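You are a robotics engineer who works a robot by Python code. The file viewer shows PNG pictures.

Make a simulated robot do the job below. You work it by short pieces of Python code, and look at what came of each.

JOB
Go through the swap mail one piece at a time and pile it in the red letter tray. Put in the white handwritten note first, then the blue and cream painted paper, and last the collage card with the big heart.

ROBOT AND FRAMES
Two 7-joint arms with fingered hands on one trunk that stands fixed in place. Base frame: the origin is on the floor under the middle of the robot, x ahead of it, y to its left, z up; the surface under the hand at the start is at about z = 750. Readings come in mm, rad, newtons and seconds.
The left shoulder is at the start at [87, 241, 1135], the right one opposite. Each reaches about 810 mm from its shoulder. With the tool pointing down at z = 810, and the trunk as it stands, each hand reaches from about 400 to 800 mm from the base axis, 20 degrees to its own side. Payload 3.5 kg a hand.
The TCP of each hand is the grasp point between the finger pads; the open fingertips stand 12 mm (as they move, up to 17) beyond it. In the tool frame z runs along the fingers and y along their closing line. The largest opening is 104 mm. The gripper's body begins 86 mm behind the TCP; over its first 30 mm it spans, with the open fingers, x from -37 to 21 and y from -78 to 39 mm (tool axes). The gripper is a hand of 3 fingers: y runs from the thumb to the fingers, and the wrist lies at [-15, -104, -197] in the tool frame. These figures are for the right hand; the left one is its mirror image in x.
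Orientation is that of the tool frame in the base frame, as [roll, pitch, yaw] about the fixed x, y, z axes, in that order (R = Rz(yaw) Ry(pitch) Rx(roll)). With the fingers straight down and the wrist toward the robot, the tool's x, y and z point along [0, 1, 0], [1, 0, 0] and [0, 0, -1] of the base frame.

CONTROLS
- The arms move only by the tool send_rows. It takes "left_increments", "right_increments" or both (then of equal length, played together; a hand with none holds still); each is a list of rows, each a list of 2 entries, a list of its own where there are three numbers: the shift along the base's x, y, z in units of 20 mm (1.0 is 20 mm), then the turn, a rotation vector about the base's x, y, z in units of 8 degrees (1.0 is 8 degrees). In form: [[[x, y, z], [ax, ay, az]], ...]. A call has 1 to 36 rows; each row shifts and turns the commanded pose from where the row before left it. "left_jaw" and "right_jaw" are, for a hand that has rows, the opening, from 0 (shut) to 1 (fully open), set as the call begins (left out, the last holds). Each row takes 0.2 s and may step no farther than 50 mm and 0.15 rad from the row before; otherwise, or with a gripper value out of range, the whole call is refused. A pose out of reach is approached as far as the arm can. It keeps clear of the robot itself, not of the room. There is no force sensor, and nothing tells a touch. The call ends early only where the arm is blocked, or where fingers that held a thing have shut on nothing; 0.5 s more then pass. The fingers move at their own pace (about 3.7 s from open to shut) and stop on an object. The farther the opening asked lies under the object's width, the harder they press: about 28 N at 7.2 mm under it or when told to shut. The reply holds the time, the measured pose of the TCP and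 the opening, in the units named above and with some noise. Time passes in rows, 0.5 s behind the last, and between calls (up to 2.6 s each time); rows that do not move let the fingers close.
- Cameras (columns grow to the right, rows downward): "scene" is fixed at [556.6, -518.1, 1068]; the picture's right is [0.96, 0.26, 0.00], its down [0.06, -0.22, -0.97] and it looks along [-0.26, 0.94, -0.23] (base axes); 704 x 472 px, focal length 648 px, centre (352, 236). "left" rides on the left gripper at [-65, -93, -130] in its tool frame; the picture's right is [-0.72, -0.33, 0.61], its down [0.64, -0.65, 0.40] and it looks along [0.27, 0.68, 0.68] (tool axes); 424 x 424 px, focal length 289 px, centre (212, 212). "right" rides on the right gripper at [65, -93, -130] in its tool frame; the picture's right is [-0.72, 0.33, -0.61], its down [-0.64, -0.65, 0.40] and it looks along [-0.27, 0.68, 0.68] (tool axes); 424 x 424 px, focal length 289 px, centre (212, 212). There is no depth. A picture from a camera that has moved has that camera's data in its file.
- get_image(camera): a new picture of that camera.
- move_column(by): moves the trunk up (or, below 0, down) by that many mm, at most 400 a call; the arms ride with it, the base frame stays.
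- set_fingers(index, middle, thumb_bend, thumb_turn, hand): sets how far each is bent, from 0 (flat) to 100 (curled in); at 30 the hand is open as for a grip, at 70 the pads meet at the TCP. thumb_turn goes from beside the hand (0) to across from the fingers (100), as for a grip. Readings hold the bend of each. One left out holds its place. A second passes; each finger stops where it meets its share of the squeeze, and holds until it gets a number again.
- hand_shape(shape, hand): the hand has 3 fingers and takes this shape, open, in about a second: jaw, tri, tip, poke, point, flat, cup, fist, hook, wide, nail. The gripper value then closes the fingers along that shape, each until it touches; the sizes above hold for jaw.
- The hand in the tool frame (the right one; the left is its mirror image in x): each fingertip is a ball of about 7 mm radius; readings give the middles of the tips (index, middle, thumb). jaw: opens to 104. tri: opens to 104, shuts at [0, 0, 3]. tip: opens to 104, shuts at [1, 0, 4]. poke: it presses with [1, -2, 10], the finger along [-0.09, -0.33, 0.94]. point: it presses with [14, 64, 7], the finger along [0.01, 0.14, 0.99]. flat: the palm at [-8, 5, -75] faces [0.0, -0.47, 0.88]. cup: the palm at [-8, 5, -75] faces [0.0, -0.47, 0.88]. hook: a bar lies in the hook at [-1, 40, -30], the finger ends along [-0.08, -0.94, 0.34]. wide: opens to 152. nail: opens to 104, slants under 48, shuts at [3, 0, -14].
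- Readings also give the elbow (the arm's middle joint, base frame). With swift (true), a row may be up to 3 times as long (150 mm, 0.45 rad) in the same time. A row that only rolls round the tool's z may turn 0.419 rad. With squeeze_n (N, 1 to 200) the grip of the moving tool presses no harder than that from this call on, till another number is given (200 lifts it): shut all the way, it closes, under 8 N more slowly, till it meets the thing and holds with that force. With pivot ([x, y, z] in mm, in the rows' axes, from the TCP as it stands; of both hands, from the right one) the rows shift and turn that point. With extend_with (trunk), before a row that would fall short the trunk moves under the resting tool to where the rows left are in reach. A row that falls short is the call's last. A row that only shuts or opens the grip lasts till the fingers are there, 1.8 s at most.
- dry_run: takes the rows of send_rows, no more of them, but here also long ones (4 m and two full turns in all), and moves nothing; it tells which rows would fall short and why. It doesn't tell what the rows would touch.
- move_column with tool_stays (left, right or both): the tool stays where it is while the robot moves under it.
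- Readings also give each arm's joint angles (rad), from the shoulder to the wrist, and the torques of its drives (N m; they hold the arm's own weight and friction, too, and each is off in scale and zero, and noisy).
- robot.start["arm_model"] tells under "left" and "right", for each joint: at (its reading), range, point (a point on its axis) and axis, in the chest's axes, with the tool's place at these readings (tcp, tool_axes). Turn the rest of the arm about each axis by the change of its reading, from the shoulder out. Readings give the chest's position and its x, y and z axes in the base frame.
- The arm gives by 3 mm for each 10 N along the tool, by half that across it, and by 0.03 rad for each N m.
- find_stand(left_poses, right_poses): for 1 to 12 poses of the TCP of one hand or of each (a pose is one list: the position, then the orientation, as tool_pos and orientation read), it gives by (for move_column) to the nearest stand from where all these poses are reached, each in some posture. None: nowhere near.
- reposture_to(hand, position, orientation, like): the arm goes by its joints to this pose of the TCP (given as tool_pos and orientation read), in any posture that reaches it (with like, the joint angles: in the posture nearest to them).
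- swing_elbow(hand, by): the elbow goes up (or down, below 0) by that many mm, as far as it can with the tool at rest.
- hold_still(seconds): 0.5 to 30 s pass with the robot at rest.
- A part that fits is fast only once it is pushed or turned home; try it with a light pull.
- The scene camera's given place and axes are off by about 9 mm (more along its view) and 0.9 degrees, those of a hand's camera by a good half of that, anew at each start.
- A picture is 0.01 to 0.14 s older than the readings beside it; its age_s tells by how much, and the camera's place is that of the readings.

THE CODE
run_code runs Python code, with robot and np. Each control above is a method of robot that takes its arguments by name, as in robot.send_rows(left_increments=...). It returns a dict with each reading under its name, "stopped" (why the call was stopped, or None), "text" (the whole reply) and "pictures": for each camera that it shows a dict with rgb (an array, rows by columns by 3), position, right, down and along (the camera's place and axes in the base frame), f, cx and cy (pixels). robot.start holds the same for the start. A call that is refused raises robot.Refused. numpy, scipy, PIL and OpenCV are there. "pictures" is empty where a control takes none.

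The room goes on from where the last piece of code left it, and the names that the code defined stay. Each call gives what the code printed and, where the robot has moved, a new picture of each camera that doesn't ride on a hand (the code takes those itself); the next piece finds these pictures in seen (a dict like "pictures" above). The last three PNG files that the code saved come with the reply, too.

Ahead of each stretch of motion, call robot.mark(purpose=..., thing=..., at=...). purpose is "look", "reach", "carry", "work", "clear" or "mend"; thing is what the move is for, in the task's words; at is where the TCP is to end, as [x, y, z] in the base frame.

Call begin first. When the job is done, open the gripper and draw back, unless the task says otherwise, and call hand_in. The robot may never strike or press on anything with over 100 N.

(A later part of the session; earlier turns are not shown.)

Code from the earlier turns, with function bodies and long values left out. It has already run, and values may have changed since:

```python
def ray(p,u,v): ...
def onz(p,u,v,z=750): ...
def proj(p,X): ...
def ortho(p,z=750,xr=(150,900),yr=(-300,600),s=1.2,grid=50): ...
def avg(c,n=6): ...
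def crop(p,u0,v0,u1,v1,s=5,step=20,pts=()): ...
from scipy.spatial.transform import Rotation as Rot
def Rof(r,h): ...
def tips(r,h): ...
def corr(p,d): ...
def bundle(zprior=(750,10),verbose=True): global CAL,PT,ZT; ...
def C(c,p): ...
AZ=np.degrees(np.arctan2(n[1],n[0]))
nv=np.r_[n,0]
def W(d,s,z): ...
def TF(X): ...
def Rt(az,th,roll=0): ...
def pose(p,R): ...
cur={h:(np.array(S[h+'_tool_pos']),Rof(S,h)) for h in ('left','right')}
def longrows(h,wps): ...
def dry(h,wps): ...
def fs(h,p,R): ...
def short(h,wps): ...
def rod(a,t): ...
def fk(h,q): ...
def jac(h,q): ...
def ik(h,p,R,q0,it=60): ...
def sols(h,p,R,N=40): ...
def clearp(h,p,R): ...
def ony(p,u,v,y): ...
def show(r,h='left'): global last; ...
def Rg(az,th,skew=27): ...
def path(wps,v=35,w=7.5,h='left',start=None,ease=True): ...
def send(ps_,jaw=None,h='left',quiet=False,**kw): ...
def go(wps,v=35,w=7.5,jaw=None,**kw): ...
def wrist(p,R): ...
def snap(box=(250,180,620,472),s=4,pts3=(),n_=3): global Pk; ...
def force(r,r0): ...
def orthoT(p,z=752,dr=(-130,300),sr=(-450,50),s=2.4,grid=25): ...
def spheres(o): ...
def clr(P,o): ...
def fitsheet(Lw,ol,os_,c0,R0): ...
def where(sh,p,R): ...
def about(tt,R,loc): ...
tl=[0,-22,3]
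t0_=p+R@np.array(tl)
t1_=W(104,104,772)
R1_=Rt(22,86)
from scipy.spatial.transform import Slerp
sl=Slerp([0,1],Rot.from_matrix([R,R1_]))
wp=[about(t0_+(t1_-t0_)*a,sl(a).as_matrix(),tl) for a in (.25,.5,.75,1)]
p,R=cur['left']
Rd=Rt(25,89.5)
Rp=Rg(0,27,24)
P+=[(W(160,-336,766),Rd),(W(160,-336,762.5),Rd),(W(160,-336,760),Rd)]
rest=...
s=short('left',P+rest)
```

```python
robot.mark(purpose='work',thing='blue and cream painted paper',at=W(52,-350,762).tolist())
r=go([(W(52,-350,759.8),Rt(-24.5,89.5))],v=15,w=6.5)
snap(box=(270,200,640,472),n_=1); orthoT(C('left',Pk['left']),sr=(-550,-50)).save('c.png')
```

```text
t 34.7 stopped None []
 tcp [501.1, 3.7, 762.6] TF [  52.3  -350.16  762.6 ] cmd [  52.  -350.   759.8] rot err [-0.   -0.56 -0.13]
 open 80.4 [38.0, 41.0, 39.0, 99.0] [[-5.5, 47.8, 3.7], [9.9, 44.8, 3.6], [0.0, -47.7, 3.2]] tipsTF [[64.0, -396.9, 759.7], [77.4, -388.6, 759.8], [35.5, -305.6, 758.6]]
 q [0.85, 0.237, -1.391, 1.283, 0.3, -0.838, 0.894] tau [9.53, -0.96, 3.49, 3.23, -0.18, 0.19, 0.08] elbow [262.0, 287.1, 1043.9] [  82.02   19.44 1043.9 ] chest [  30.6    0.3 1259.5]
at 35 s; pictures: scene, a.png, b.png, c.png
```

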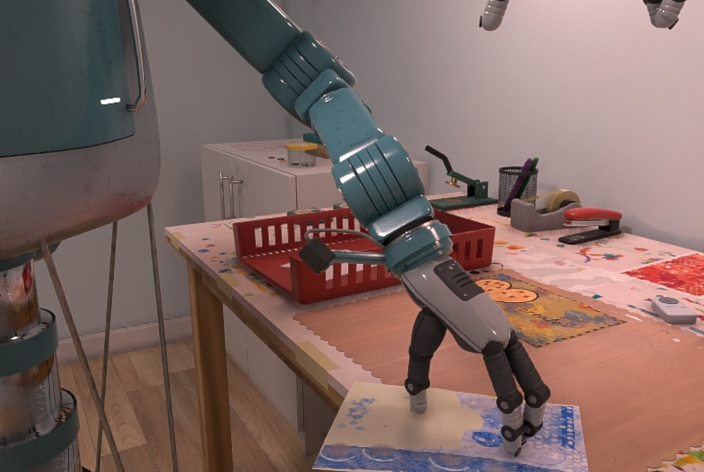

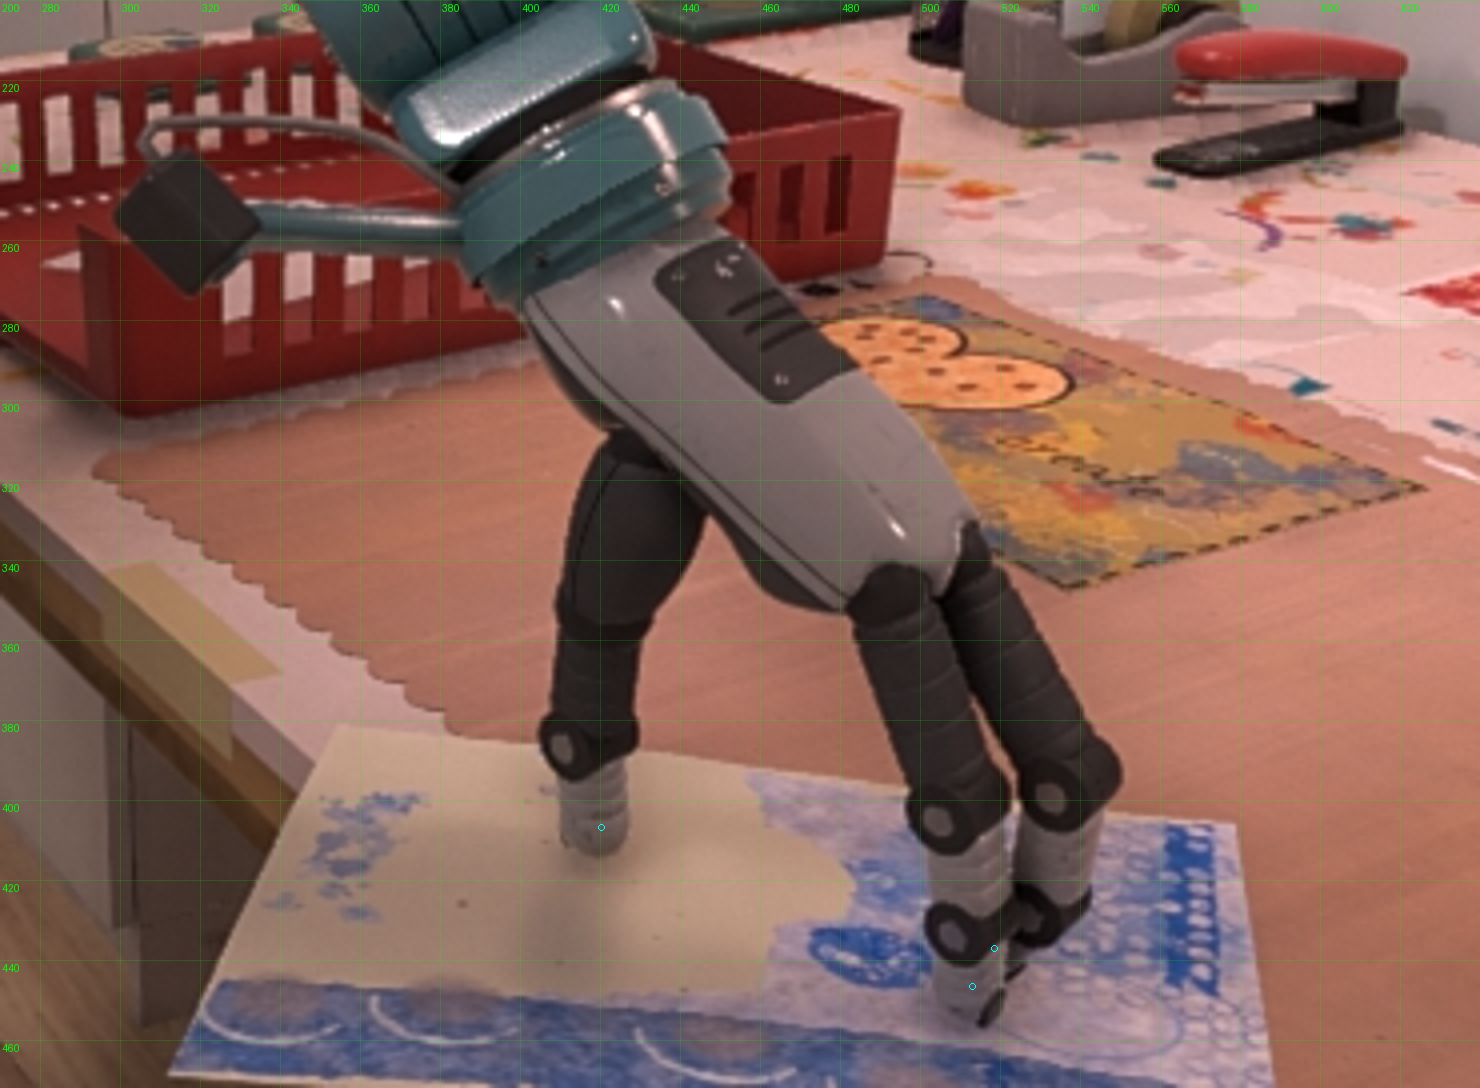

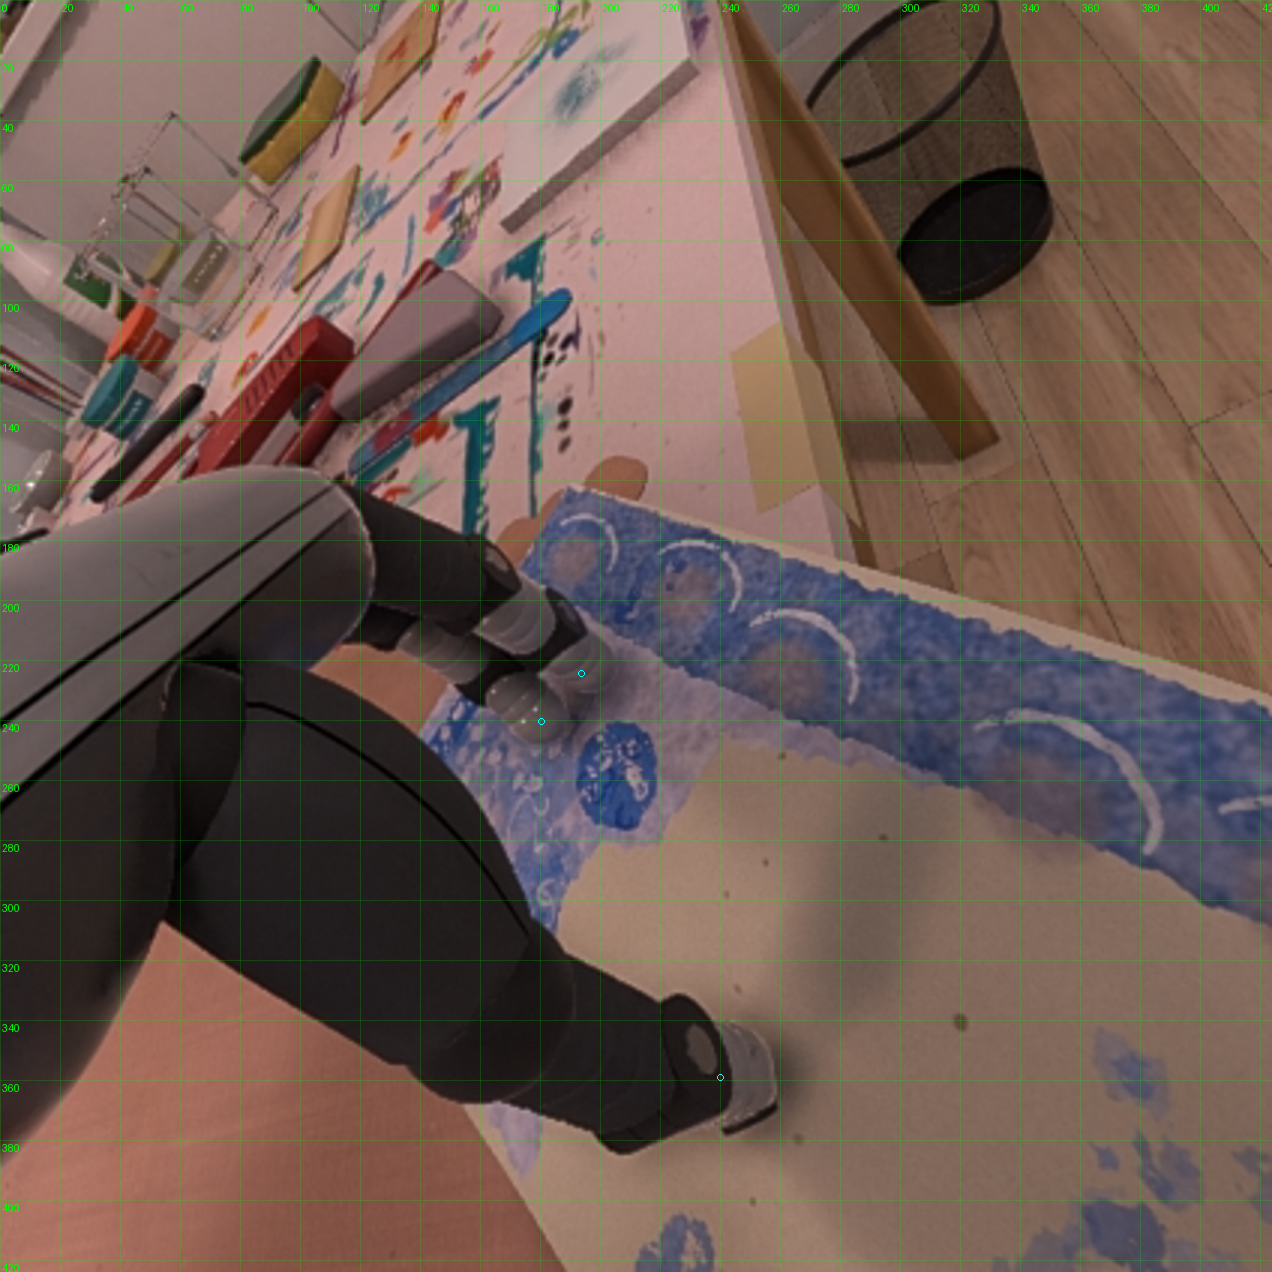

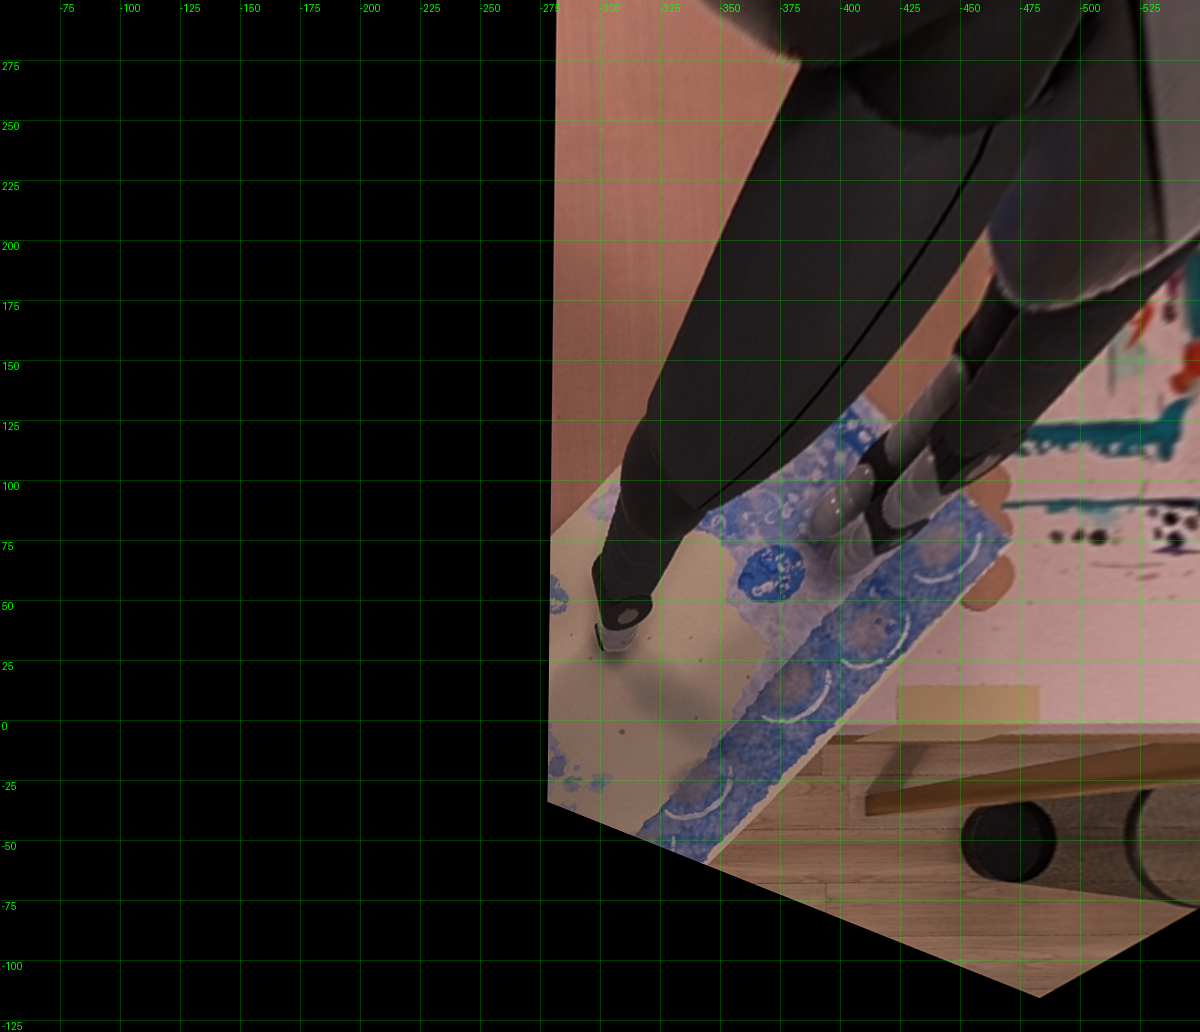

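```python
ps=C('scene',Pk['scene'])
G=TF(onz(ps,270+337/4,200+726/4,752)); H=TF(onz(ps,270+168/4,200+1076/4,750)); E_=TF(onz(ps,270+1235/4,200+823/4,752)); print(G,H,E_)
u=(E_-G)[:2]; u/=np.linalg.norm(u); v=np.array([-u[1],u[0]]); azs=AZ+np.degrees(np.arctan2(u[1],u[0]))
pin=G[:2]-72*v+15*u; print(azs,pin)
pre=pin-22*u+4*v
Rp=Rg(azs,27,24)
wp=[(W(48,-345,778),Rt(-24,88)),(W(pre[0]+14,pre[1]-2,788),Rt(-24,64,-6)),(W(*pre,770),Rg(azs,30,24))]
P=path(wp,v=25); s=short('left',P+[(W(*pin,760),Rp)]); print(len(P),s,clr(P+[(W(*pin,760),Rp)],58))
for p,R in P:
    t=TF(p+R@np.array([0,-37,3])); print(t,(t-G)[:2]@u)
if s=='OK' and -32<pin[0]<-20:
    robot.mark(purpose='reach',thing='blue and cream painted paper',at=W(*pin,760).tolist())
    r=send(P,jaw=0.55)
    snap(box=(130,200,600,472),s=3,pts3=[W(*G),W(*H),W(*pin,752)],n_=1)
```

```text
[  12.72 -221.01  752.  ] [ -85.72 -332.01  750.  ] [ 171.67 -366.14  752.  ]
2.353045976766552 [ -24.75 -284.3 ]
12 OK [(('ttip', 'table'), (6, 0)), (('idx', 'table'), (7, 0)), (('mid', 'table'), (7, 0)), (('tj', 'table'), (20, 0)), (('tm', 'table'), (41, 12)), (('tb', 'table'), (43, 12)), (('heel', 'table'), (45, 12)), (('flange', 'table'), (45, 12)), (('wrist', 'table'), (59, 12))]
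[  37.34 -313.63  766.2 ] 80.62866723022276
[  27.17 -302.68  775.37] 65.7333339615153
[  10.39 -285.41  775.85] 41.70038072742848
[  -6.55 -268.39  774.97] 17.717885199868558
[ -23.54 -251.84  773.07] -5.99057756300409
[ -37.1  -239.78  769.7 ] -24.137424650501384
[ -40.62 -239.48  765.12] -26.93618154268314
[ -43.83 -241.31  759.35] -28.076203560903082
[ -46.67 -244.68  752.83] -27.904015276475175
[ -48.99 -249.29  745.82] -26.507770680834845
[ -50.47 -253.96  739.7 ] -24.446854008976704
[ -51.03 -256.54  736.59] -23.12653927850887
t 36.1 stopped stopped in row 5 (left hand): the held thing left the tool; the commanded pose is now the measured one []
 tcp [419.5, 6.2, 788.5] TF [  -3.89 -290.93  788.5 ] cmd [ -38.3  -266.51  770.  ] rot err [ 23.77  39.65 -10.79]
 open 56.8 [49.0, 48.0, 48.0, 100.0] [[-5.8, 35.0, 3.3], [11.3, 34.7, 4.3], [-0.4, -36.1, 3.0]] tipsTF [[3.8, -325.0, 795.5], [19.6, -318.8, 793.4], [-17.4, -259.9, 775.5]]
 q [0.562, 0.449, -1.347, 1.749, -0.272, -0.881, 1.23] tau [7.46, -0.29, 3.12, 4.85, -0.44, 0.34, 0.01] elbow [186.9, 348.1, 1007.4] [  71.63  115.63 1007.4 ] chest [  32.6   -0.2 1259.3]
at 36 s; pictures: scene, a.png, b.png
```

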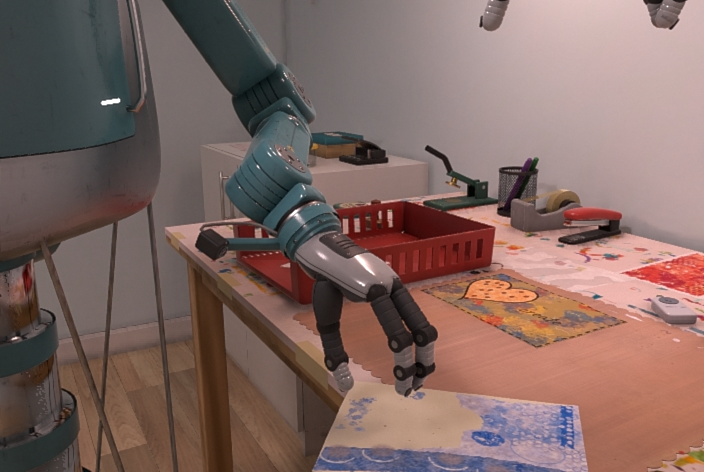

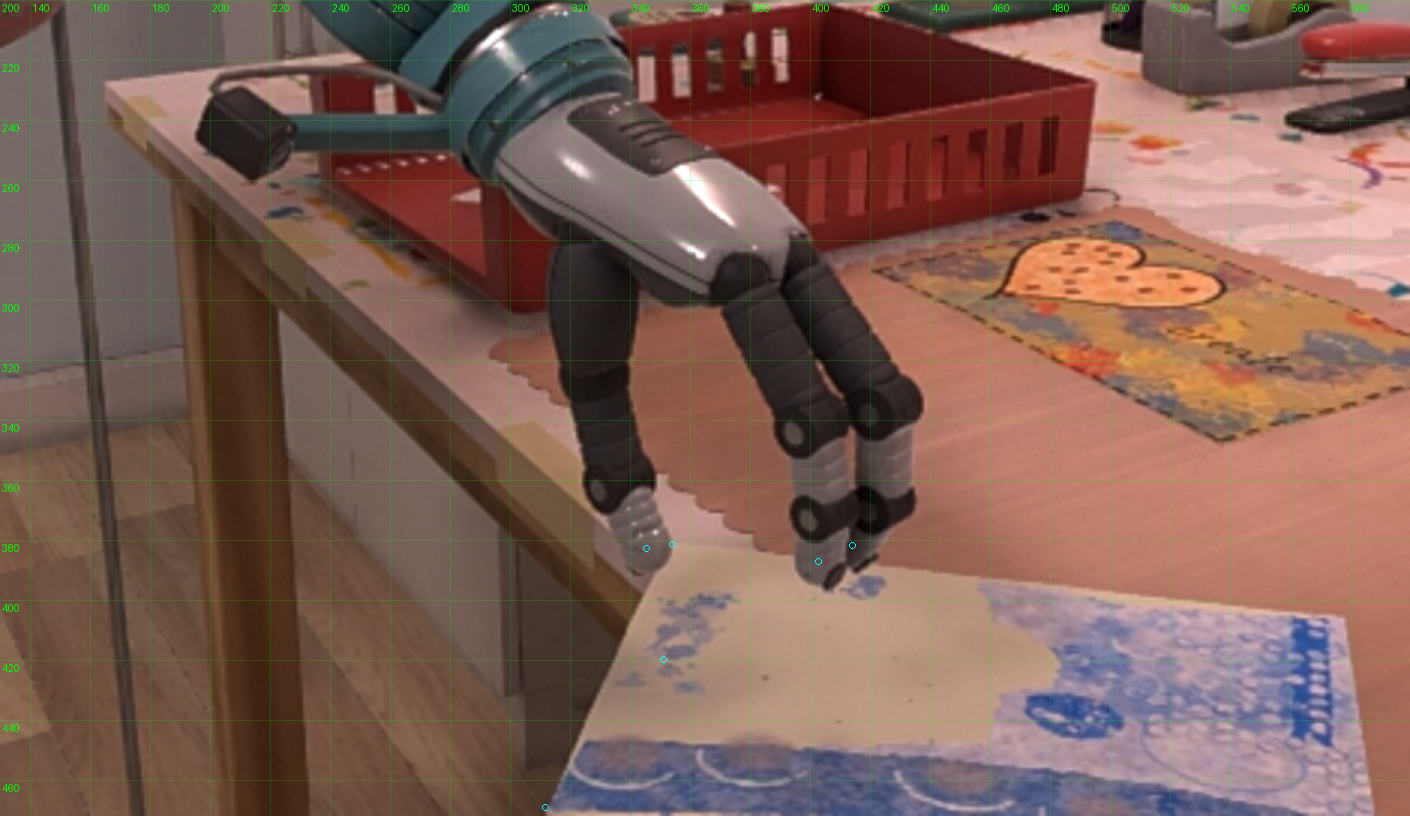

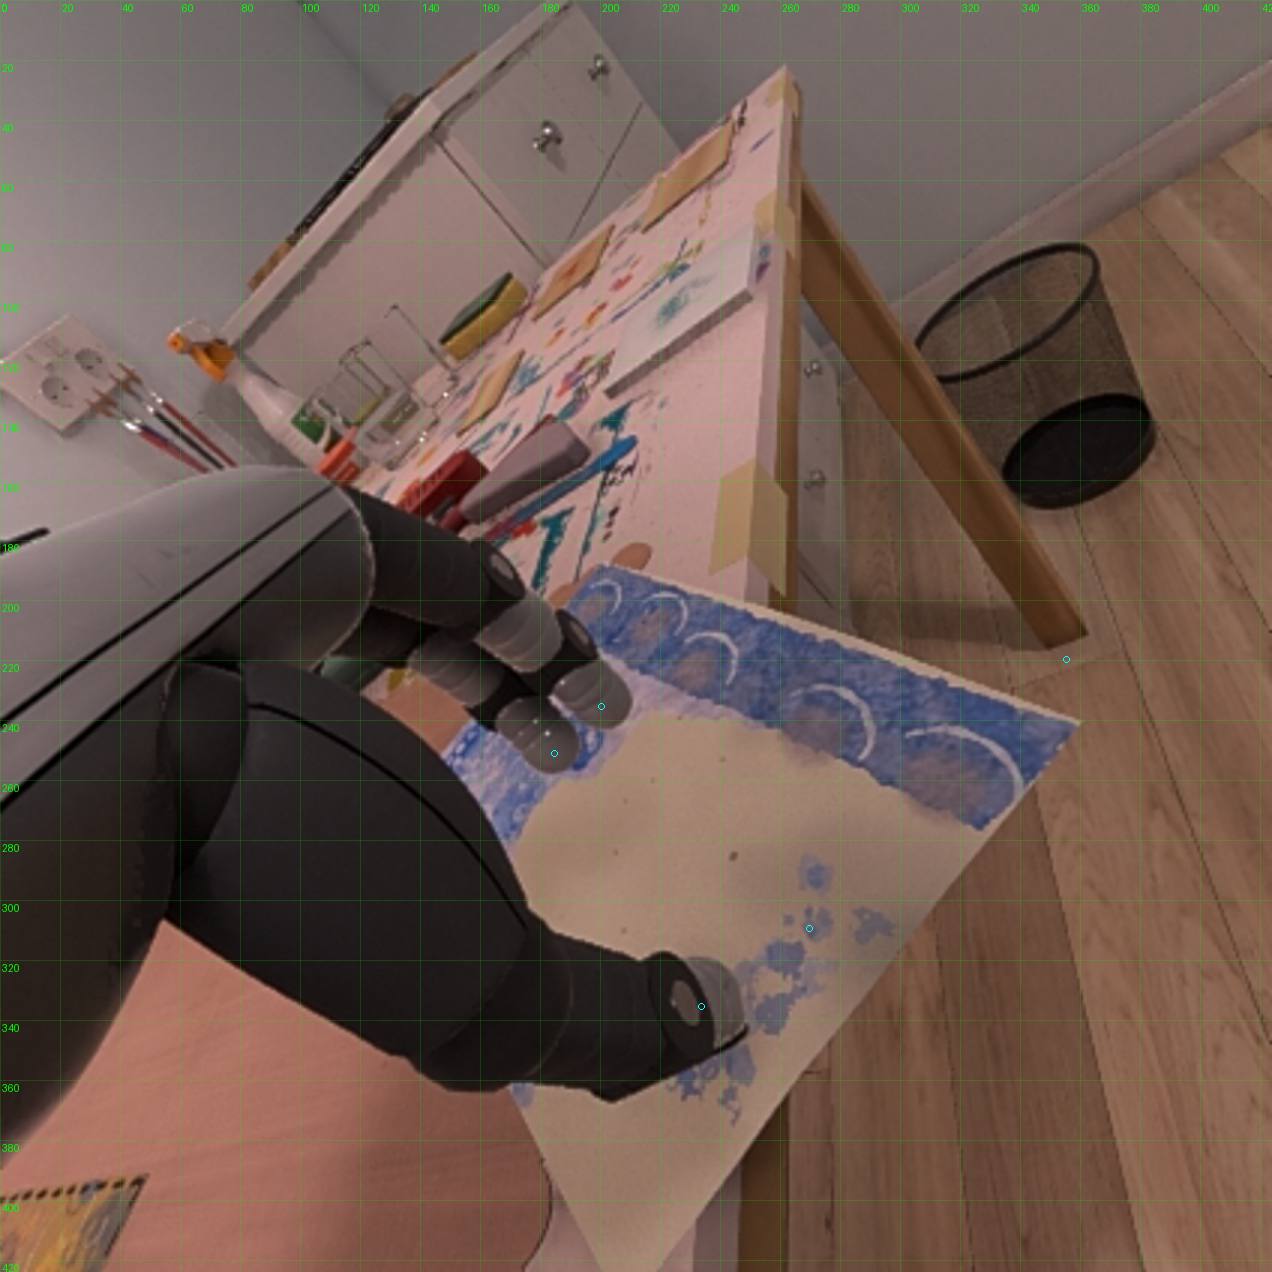

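```python
def sync(r): cur['left']=(np.array(r['left_tool_pos']),Rof(r,'left'))
sync(r)
def tri(a,b):
    (o1,d1),(o2,d2)=ray(C('left',Pk['left']),*a),ray(C('scene',Pk['scene']),*b)
    t=np.linalg.lstsq(np.c_[d1,-d2],o2-o1,rcond=None)[0]; return TF(o1+d1*t[0]),TF(o2+d2*t[1])
print(tri((360.3,240.5),(312,471)))
_send=send
def send(*a,**k):
    r=_send(*a,**k)
    if r['stopped']: sync(r)
    return r
wp=[(W(pre[0]+14,pre[1]-2,787),Rt(-24,62,-6)),(W(*pre,767),Rg(azs,30,24))]
P=path(wp,v=25); s=short('left',P+[(W(*pin,760),Rp)]); print(len(P),s)
if s=='OK':
    r=send(P)
    snap(box=(130,200,600,472),s=3,pts3=[W(*G),W(*H),W(*pin,752)],n_=1)
```

```text
(array([ -83.25, -322.82,  741.03]), array([ -81.81, -323.07,  741.54]))
8 OK
t 38.2 stopped None []
 tcp [377.1, 0.2, 767.4] TF [ -38.23 -265.34  767.4 ] cmd [ -38.3  -266.51  767.  ] rot err [-0.21 -0.41 -0.07]
 open 57.3 [48.0, 48.0, 48.0, 100.0] [[-5.6, 36.0, 3.9], [11.3, 34.7, 4.3], [0.2, -36.6, 3.1]] tipsTF [[-28.7, -283.0, 798.1], [-14.3, -275.5, 793.3], [-50.5, -255.7, 734.1]]
 q [0.213, 0.187, -1.342, 1.033, -1.936, -1.197, 2.628] tau [3.12, -1.57, 1.09, 4.18, -0.44, -0.59, 0.03] elbow [96.5, 268.4, 959.4] [-48.68 122.67 959.4 ] chest [  32.2   -0.  1259.6]
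at 38 s; pictures: scene, a.png, b.png
```

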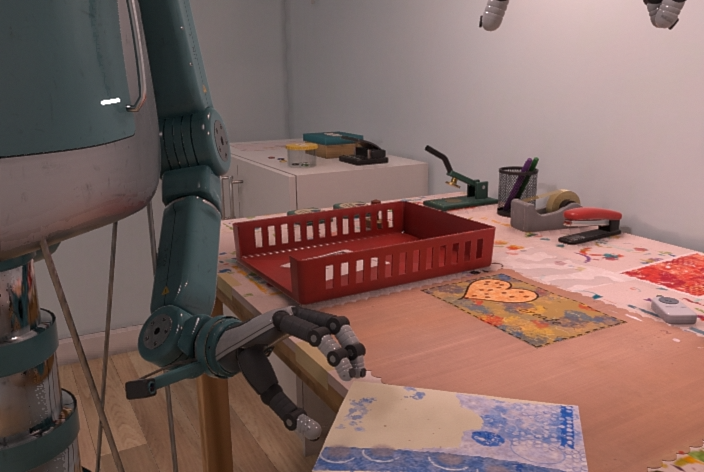

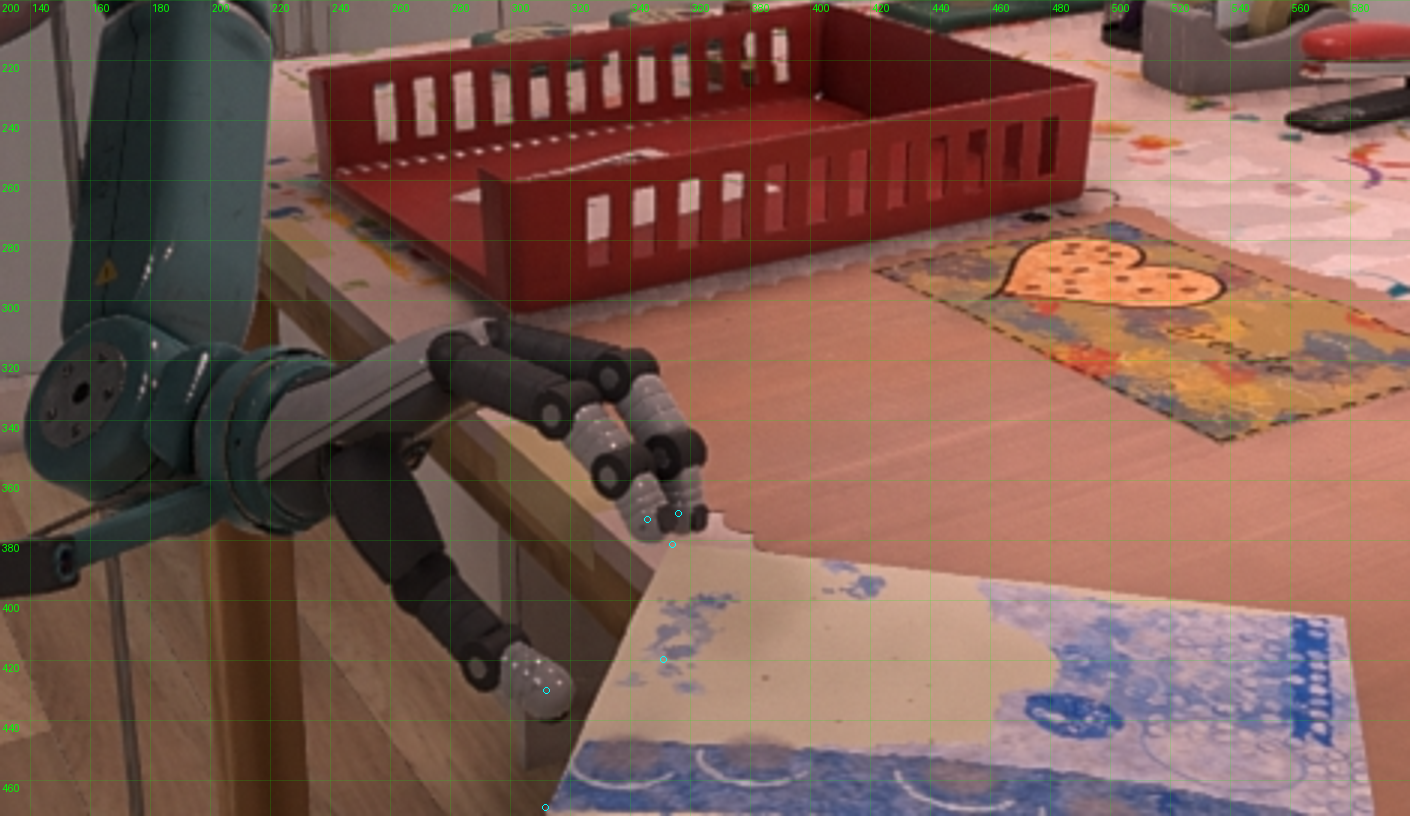

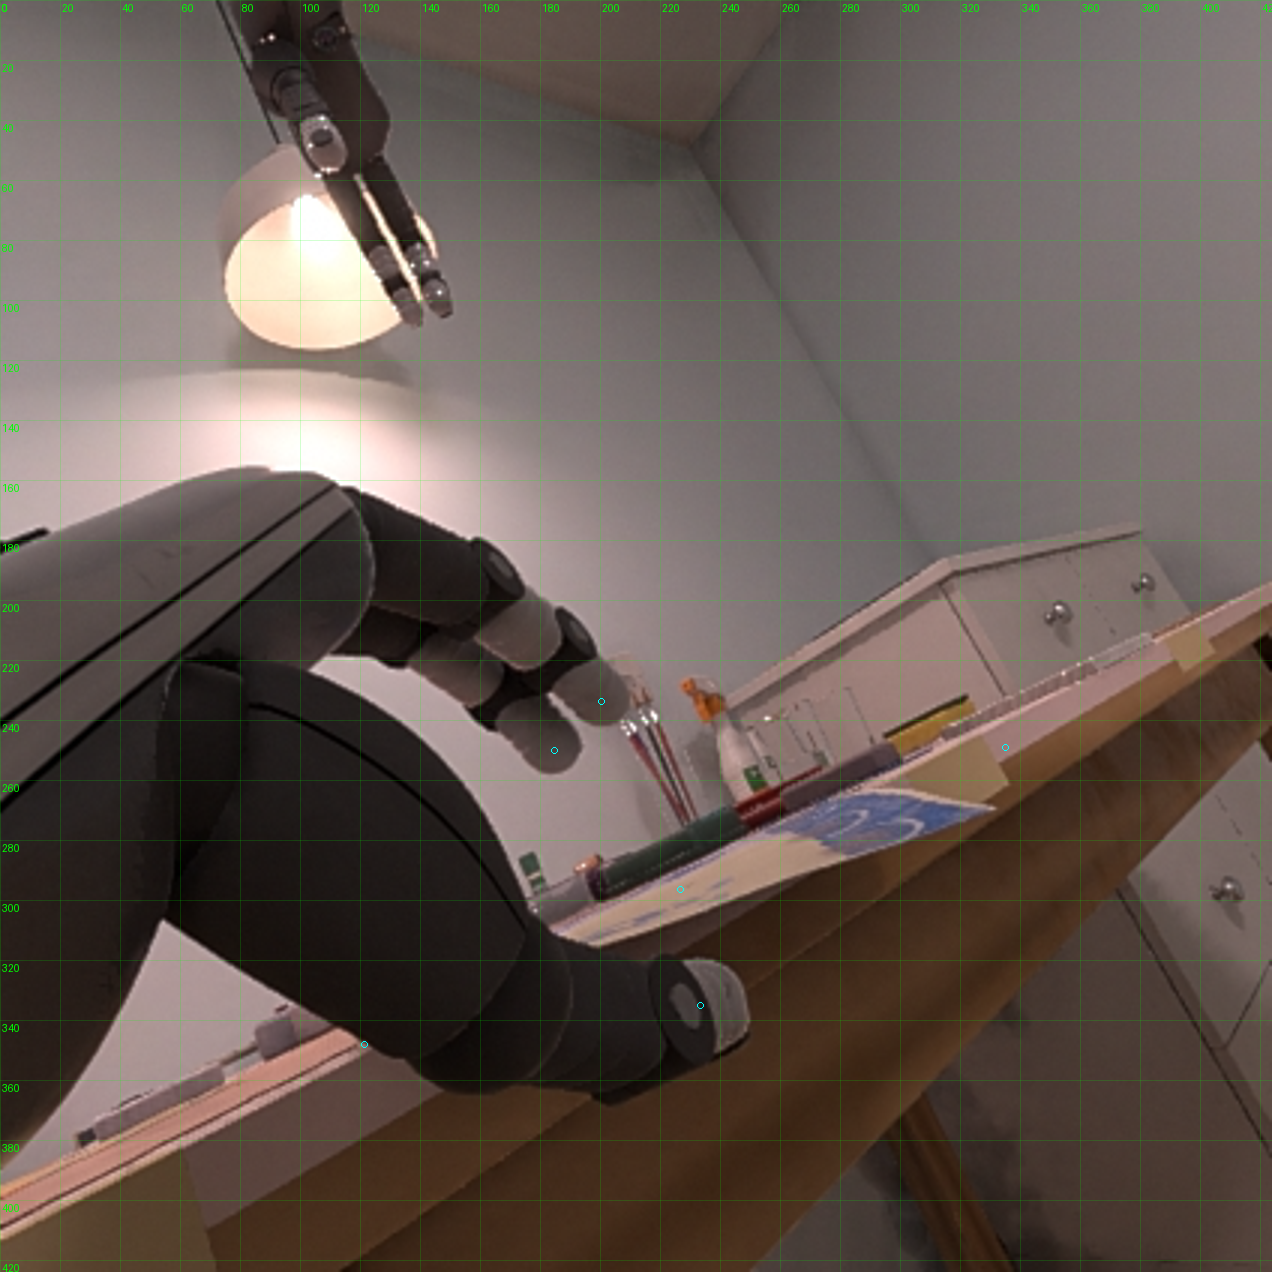

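```python
P=path([(W(-23,-288,759),Rp)],v=14); s=short('left',P); print(s)
if s=='OK':
    r=send(P,jaw=0.0,squeeze_n=8,quiet=True); r=send([cur['left']]*3)
    snap(box=(130,200,600,472),s=3,n_=1)
```

```text
OK
t 40.9 stopped None []
 tcp [404.3, -4.7, 758.8] TF [ -22.36 -287.97  758.8 ] cmd [ -23. -288.  759.] rot err [-0.29  0.08 -0.29]
 open 0.1 [70.0, 71.0, 70.0, 100.0] [[-6.8, 2.5, 4.0], [11.6, 1.3, 4.8], [1.1, -7.9, 4.0]] tipsTF [[-26.3, -295.0, 760.7], [-10.1, -287.5, 755.8], [-22.8, -288.5, 749.9]]
 q [0.283, 0.086, -1.356, 0.806, -1.969, -1.248, 2.745] tau [4.53, -2.8, 0.92, 3.22, -0.4, -0.73, 0.06] elbow [114.8, 237.4, 958.9] [-57.51  87.77 958.9 ] chest [  32.1   -0.  1259.6]
at 41 s; pictures: scene, a.png, b.png
```

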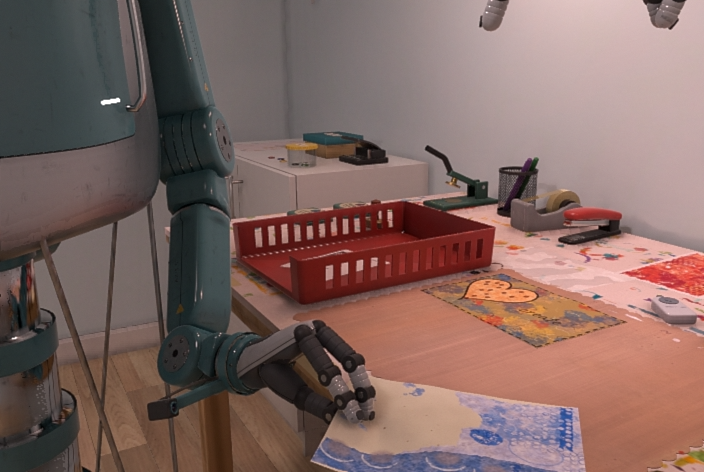

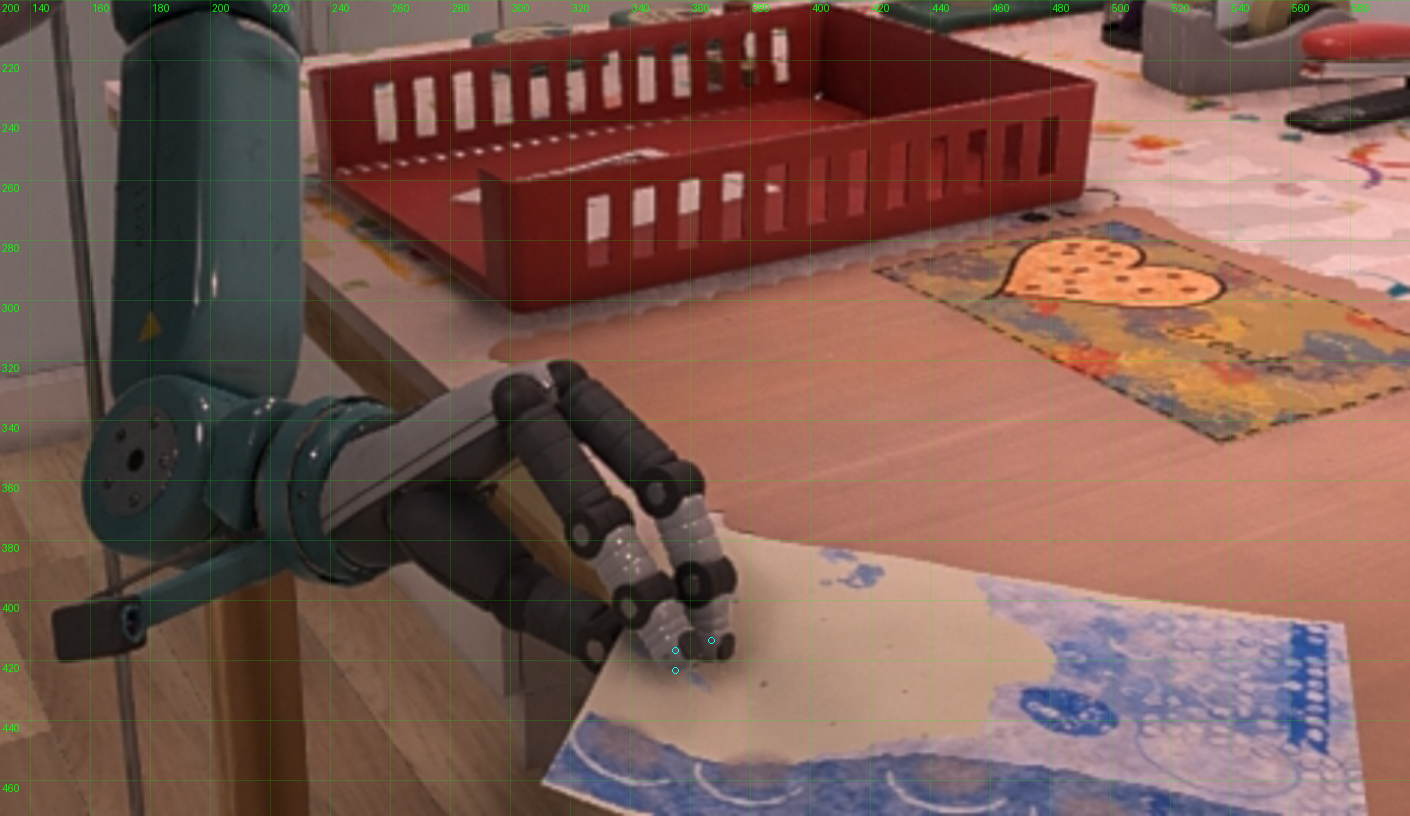

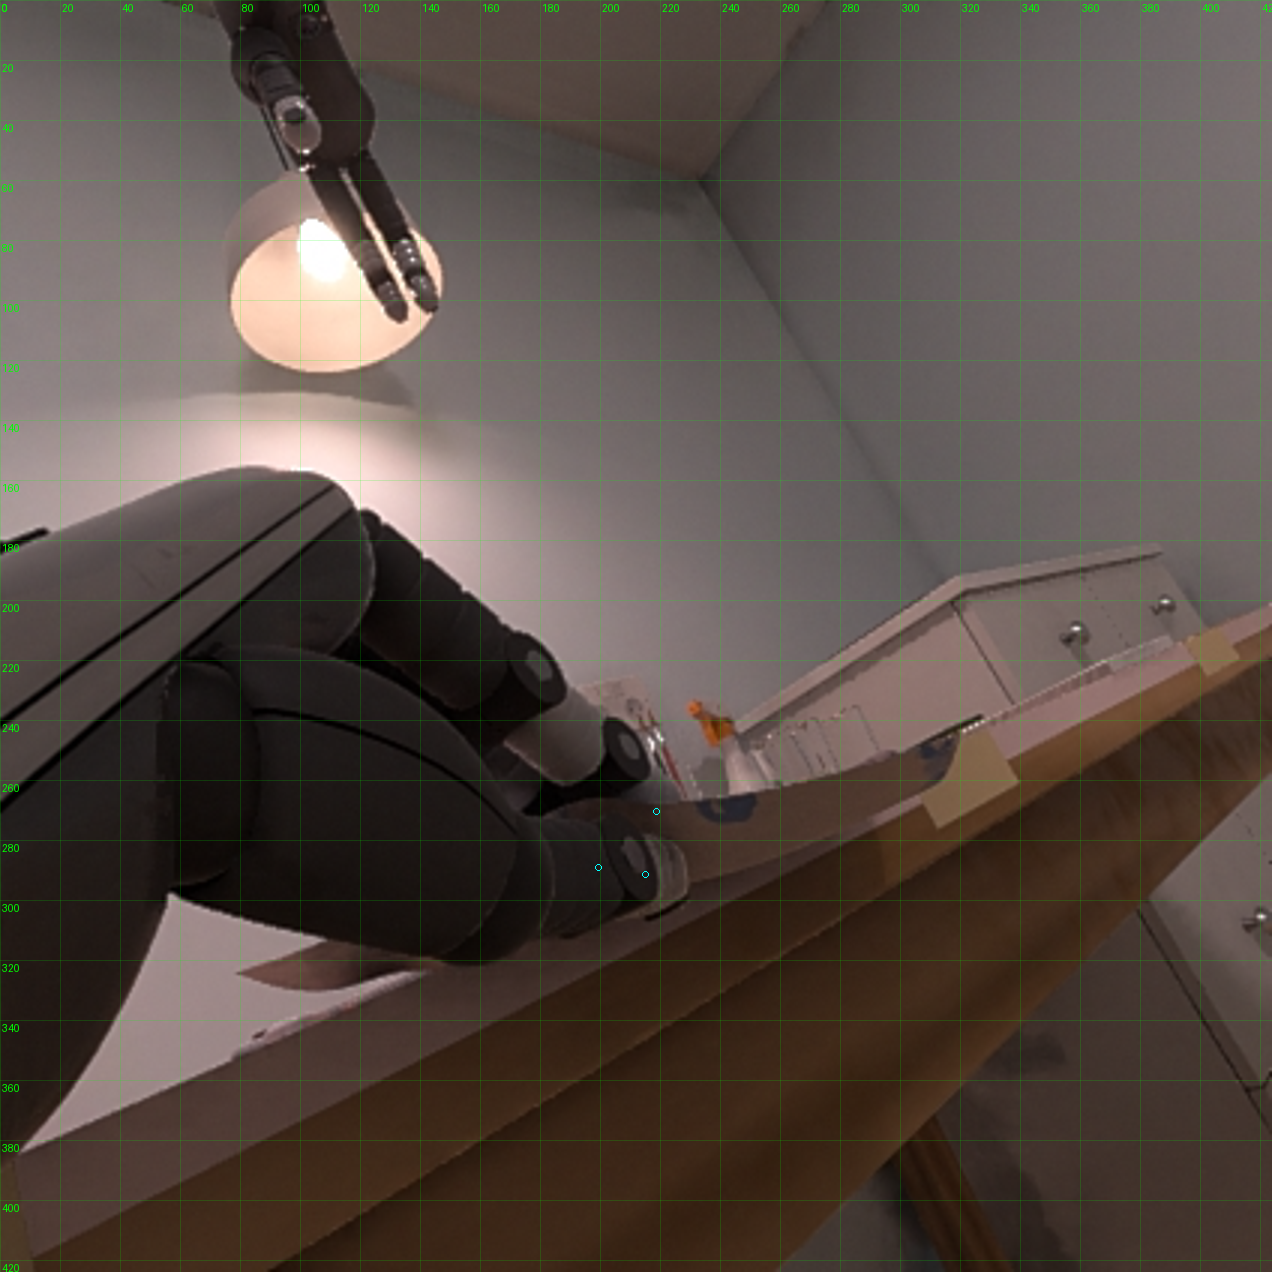

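```python
wp=[(W(-14,-287,815),Rg(azs,26,24)),(W(25,-260,905),Rg(7,24,24)),(W(50,-210,950),Rg(13,23,24))]
P=path(wp,v=32); P2_=path([(W(95,0,955),Rg(32,25,24)),(W(120,130,940),Rg(46,30,24)),(W(100,135,790),Rg(47,42,24))],start=P[-1])
s=short('left',P); print(len(P),s,short('left',P+P2_),clr(P+P2_,0))
if s=='OK':
    robot.mark(purpose='carry',thing='blue and cream painted paper',at=W(100,135,790).tolist())
    r=send(P)
    snap(box=(160,80,630,400),s=3,n_=1)
```

```text
9 OK OK [(('mid', 'table'), (16, 0)), (('ttip', 'floor'), (17, 24)), (('ttip', 'table'), (18, 0)), (('tj', 'floor'), (19, 24)), (('tj', 'sill'), (20, 24)), (('tm', 'sill'), (22, 24)), (('tj', 'table'), (23, 0)), (('mid', 'floor'), (24, 24)), (('idx', 'table'), (27, 0))]
t 43.3 stopped None []
 tcp [399.1, 102.3, 950.9] TF [  49.28 -208.32  950.9 ] cmd [  50. -210.  950.] rot err [ 0.04  0.35 -0.27]
 open 0.1 [70.0, 71.0, 70.0, 100.0] [[-5.8, 1.8, 4.0], [12.7, 0.2, 3.9], [0.8, -9.5, 4.0]] tipsTF [[47.2, -215.2, 952.0], [61.5, -204.1, 947.6], [48.7, -209.0, 940.6]]
 q [0.087, 0.611, -1.11, 1.967, -1.705, -1.098, 2.066] tau [3.05, 1.5, 1.81, 4.97, -0.82, -0.4, 0.08] elbow [62.1, 392.4, 995.4] [ 14.18 234.95 995.4 ] chest [  32.2    0.1 1259.6]
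at 44 s; pictures: scene, a.png, b.png
```

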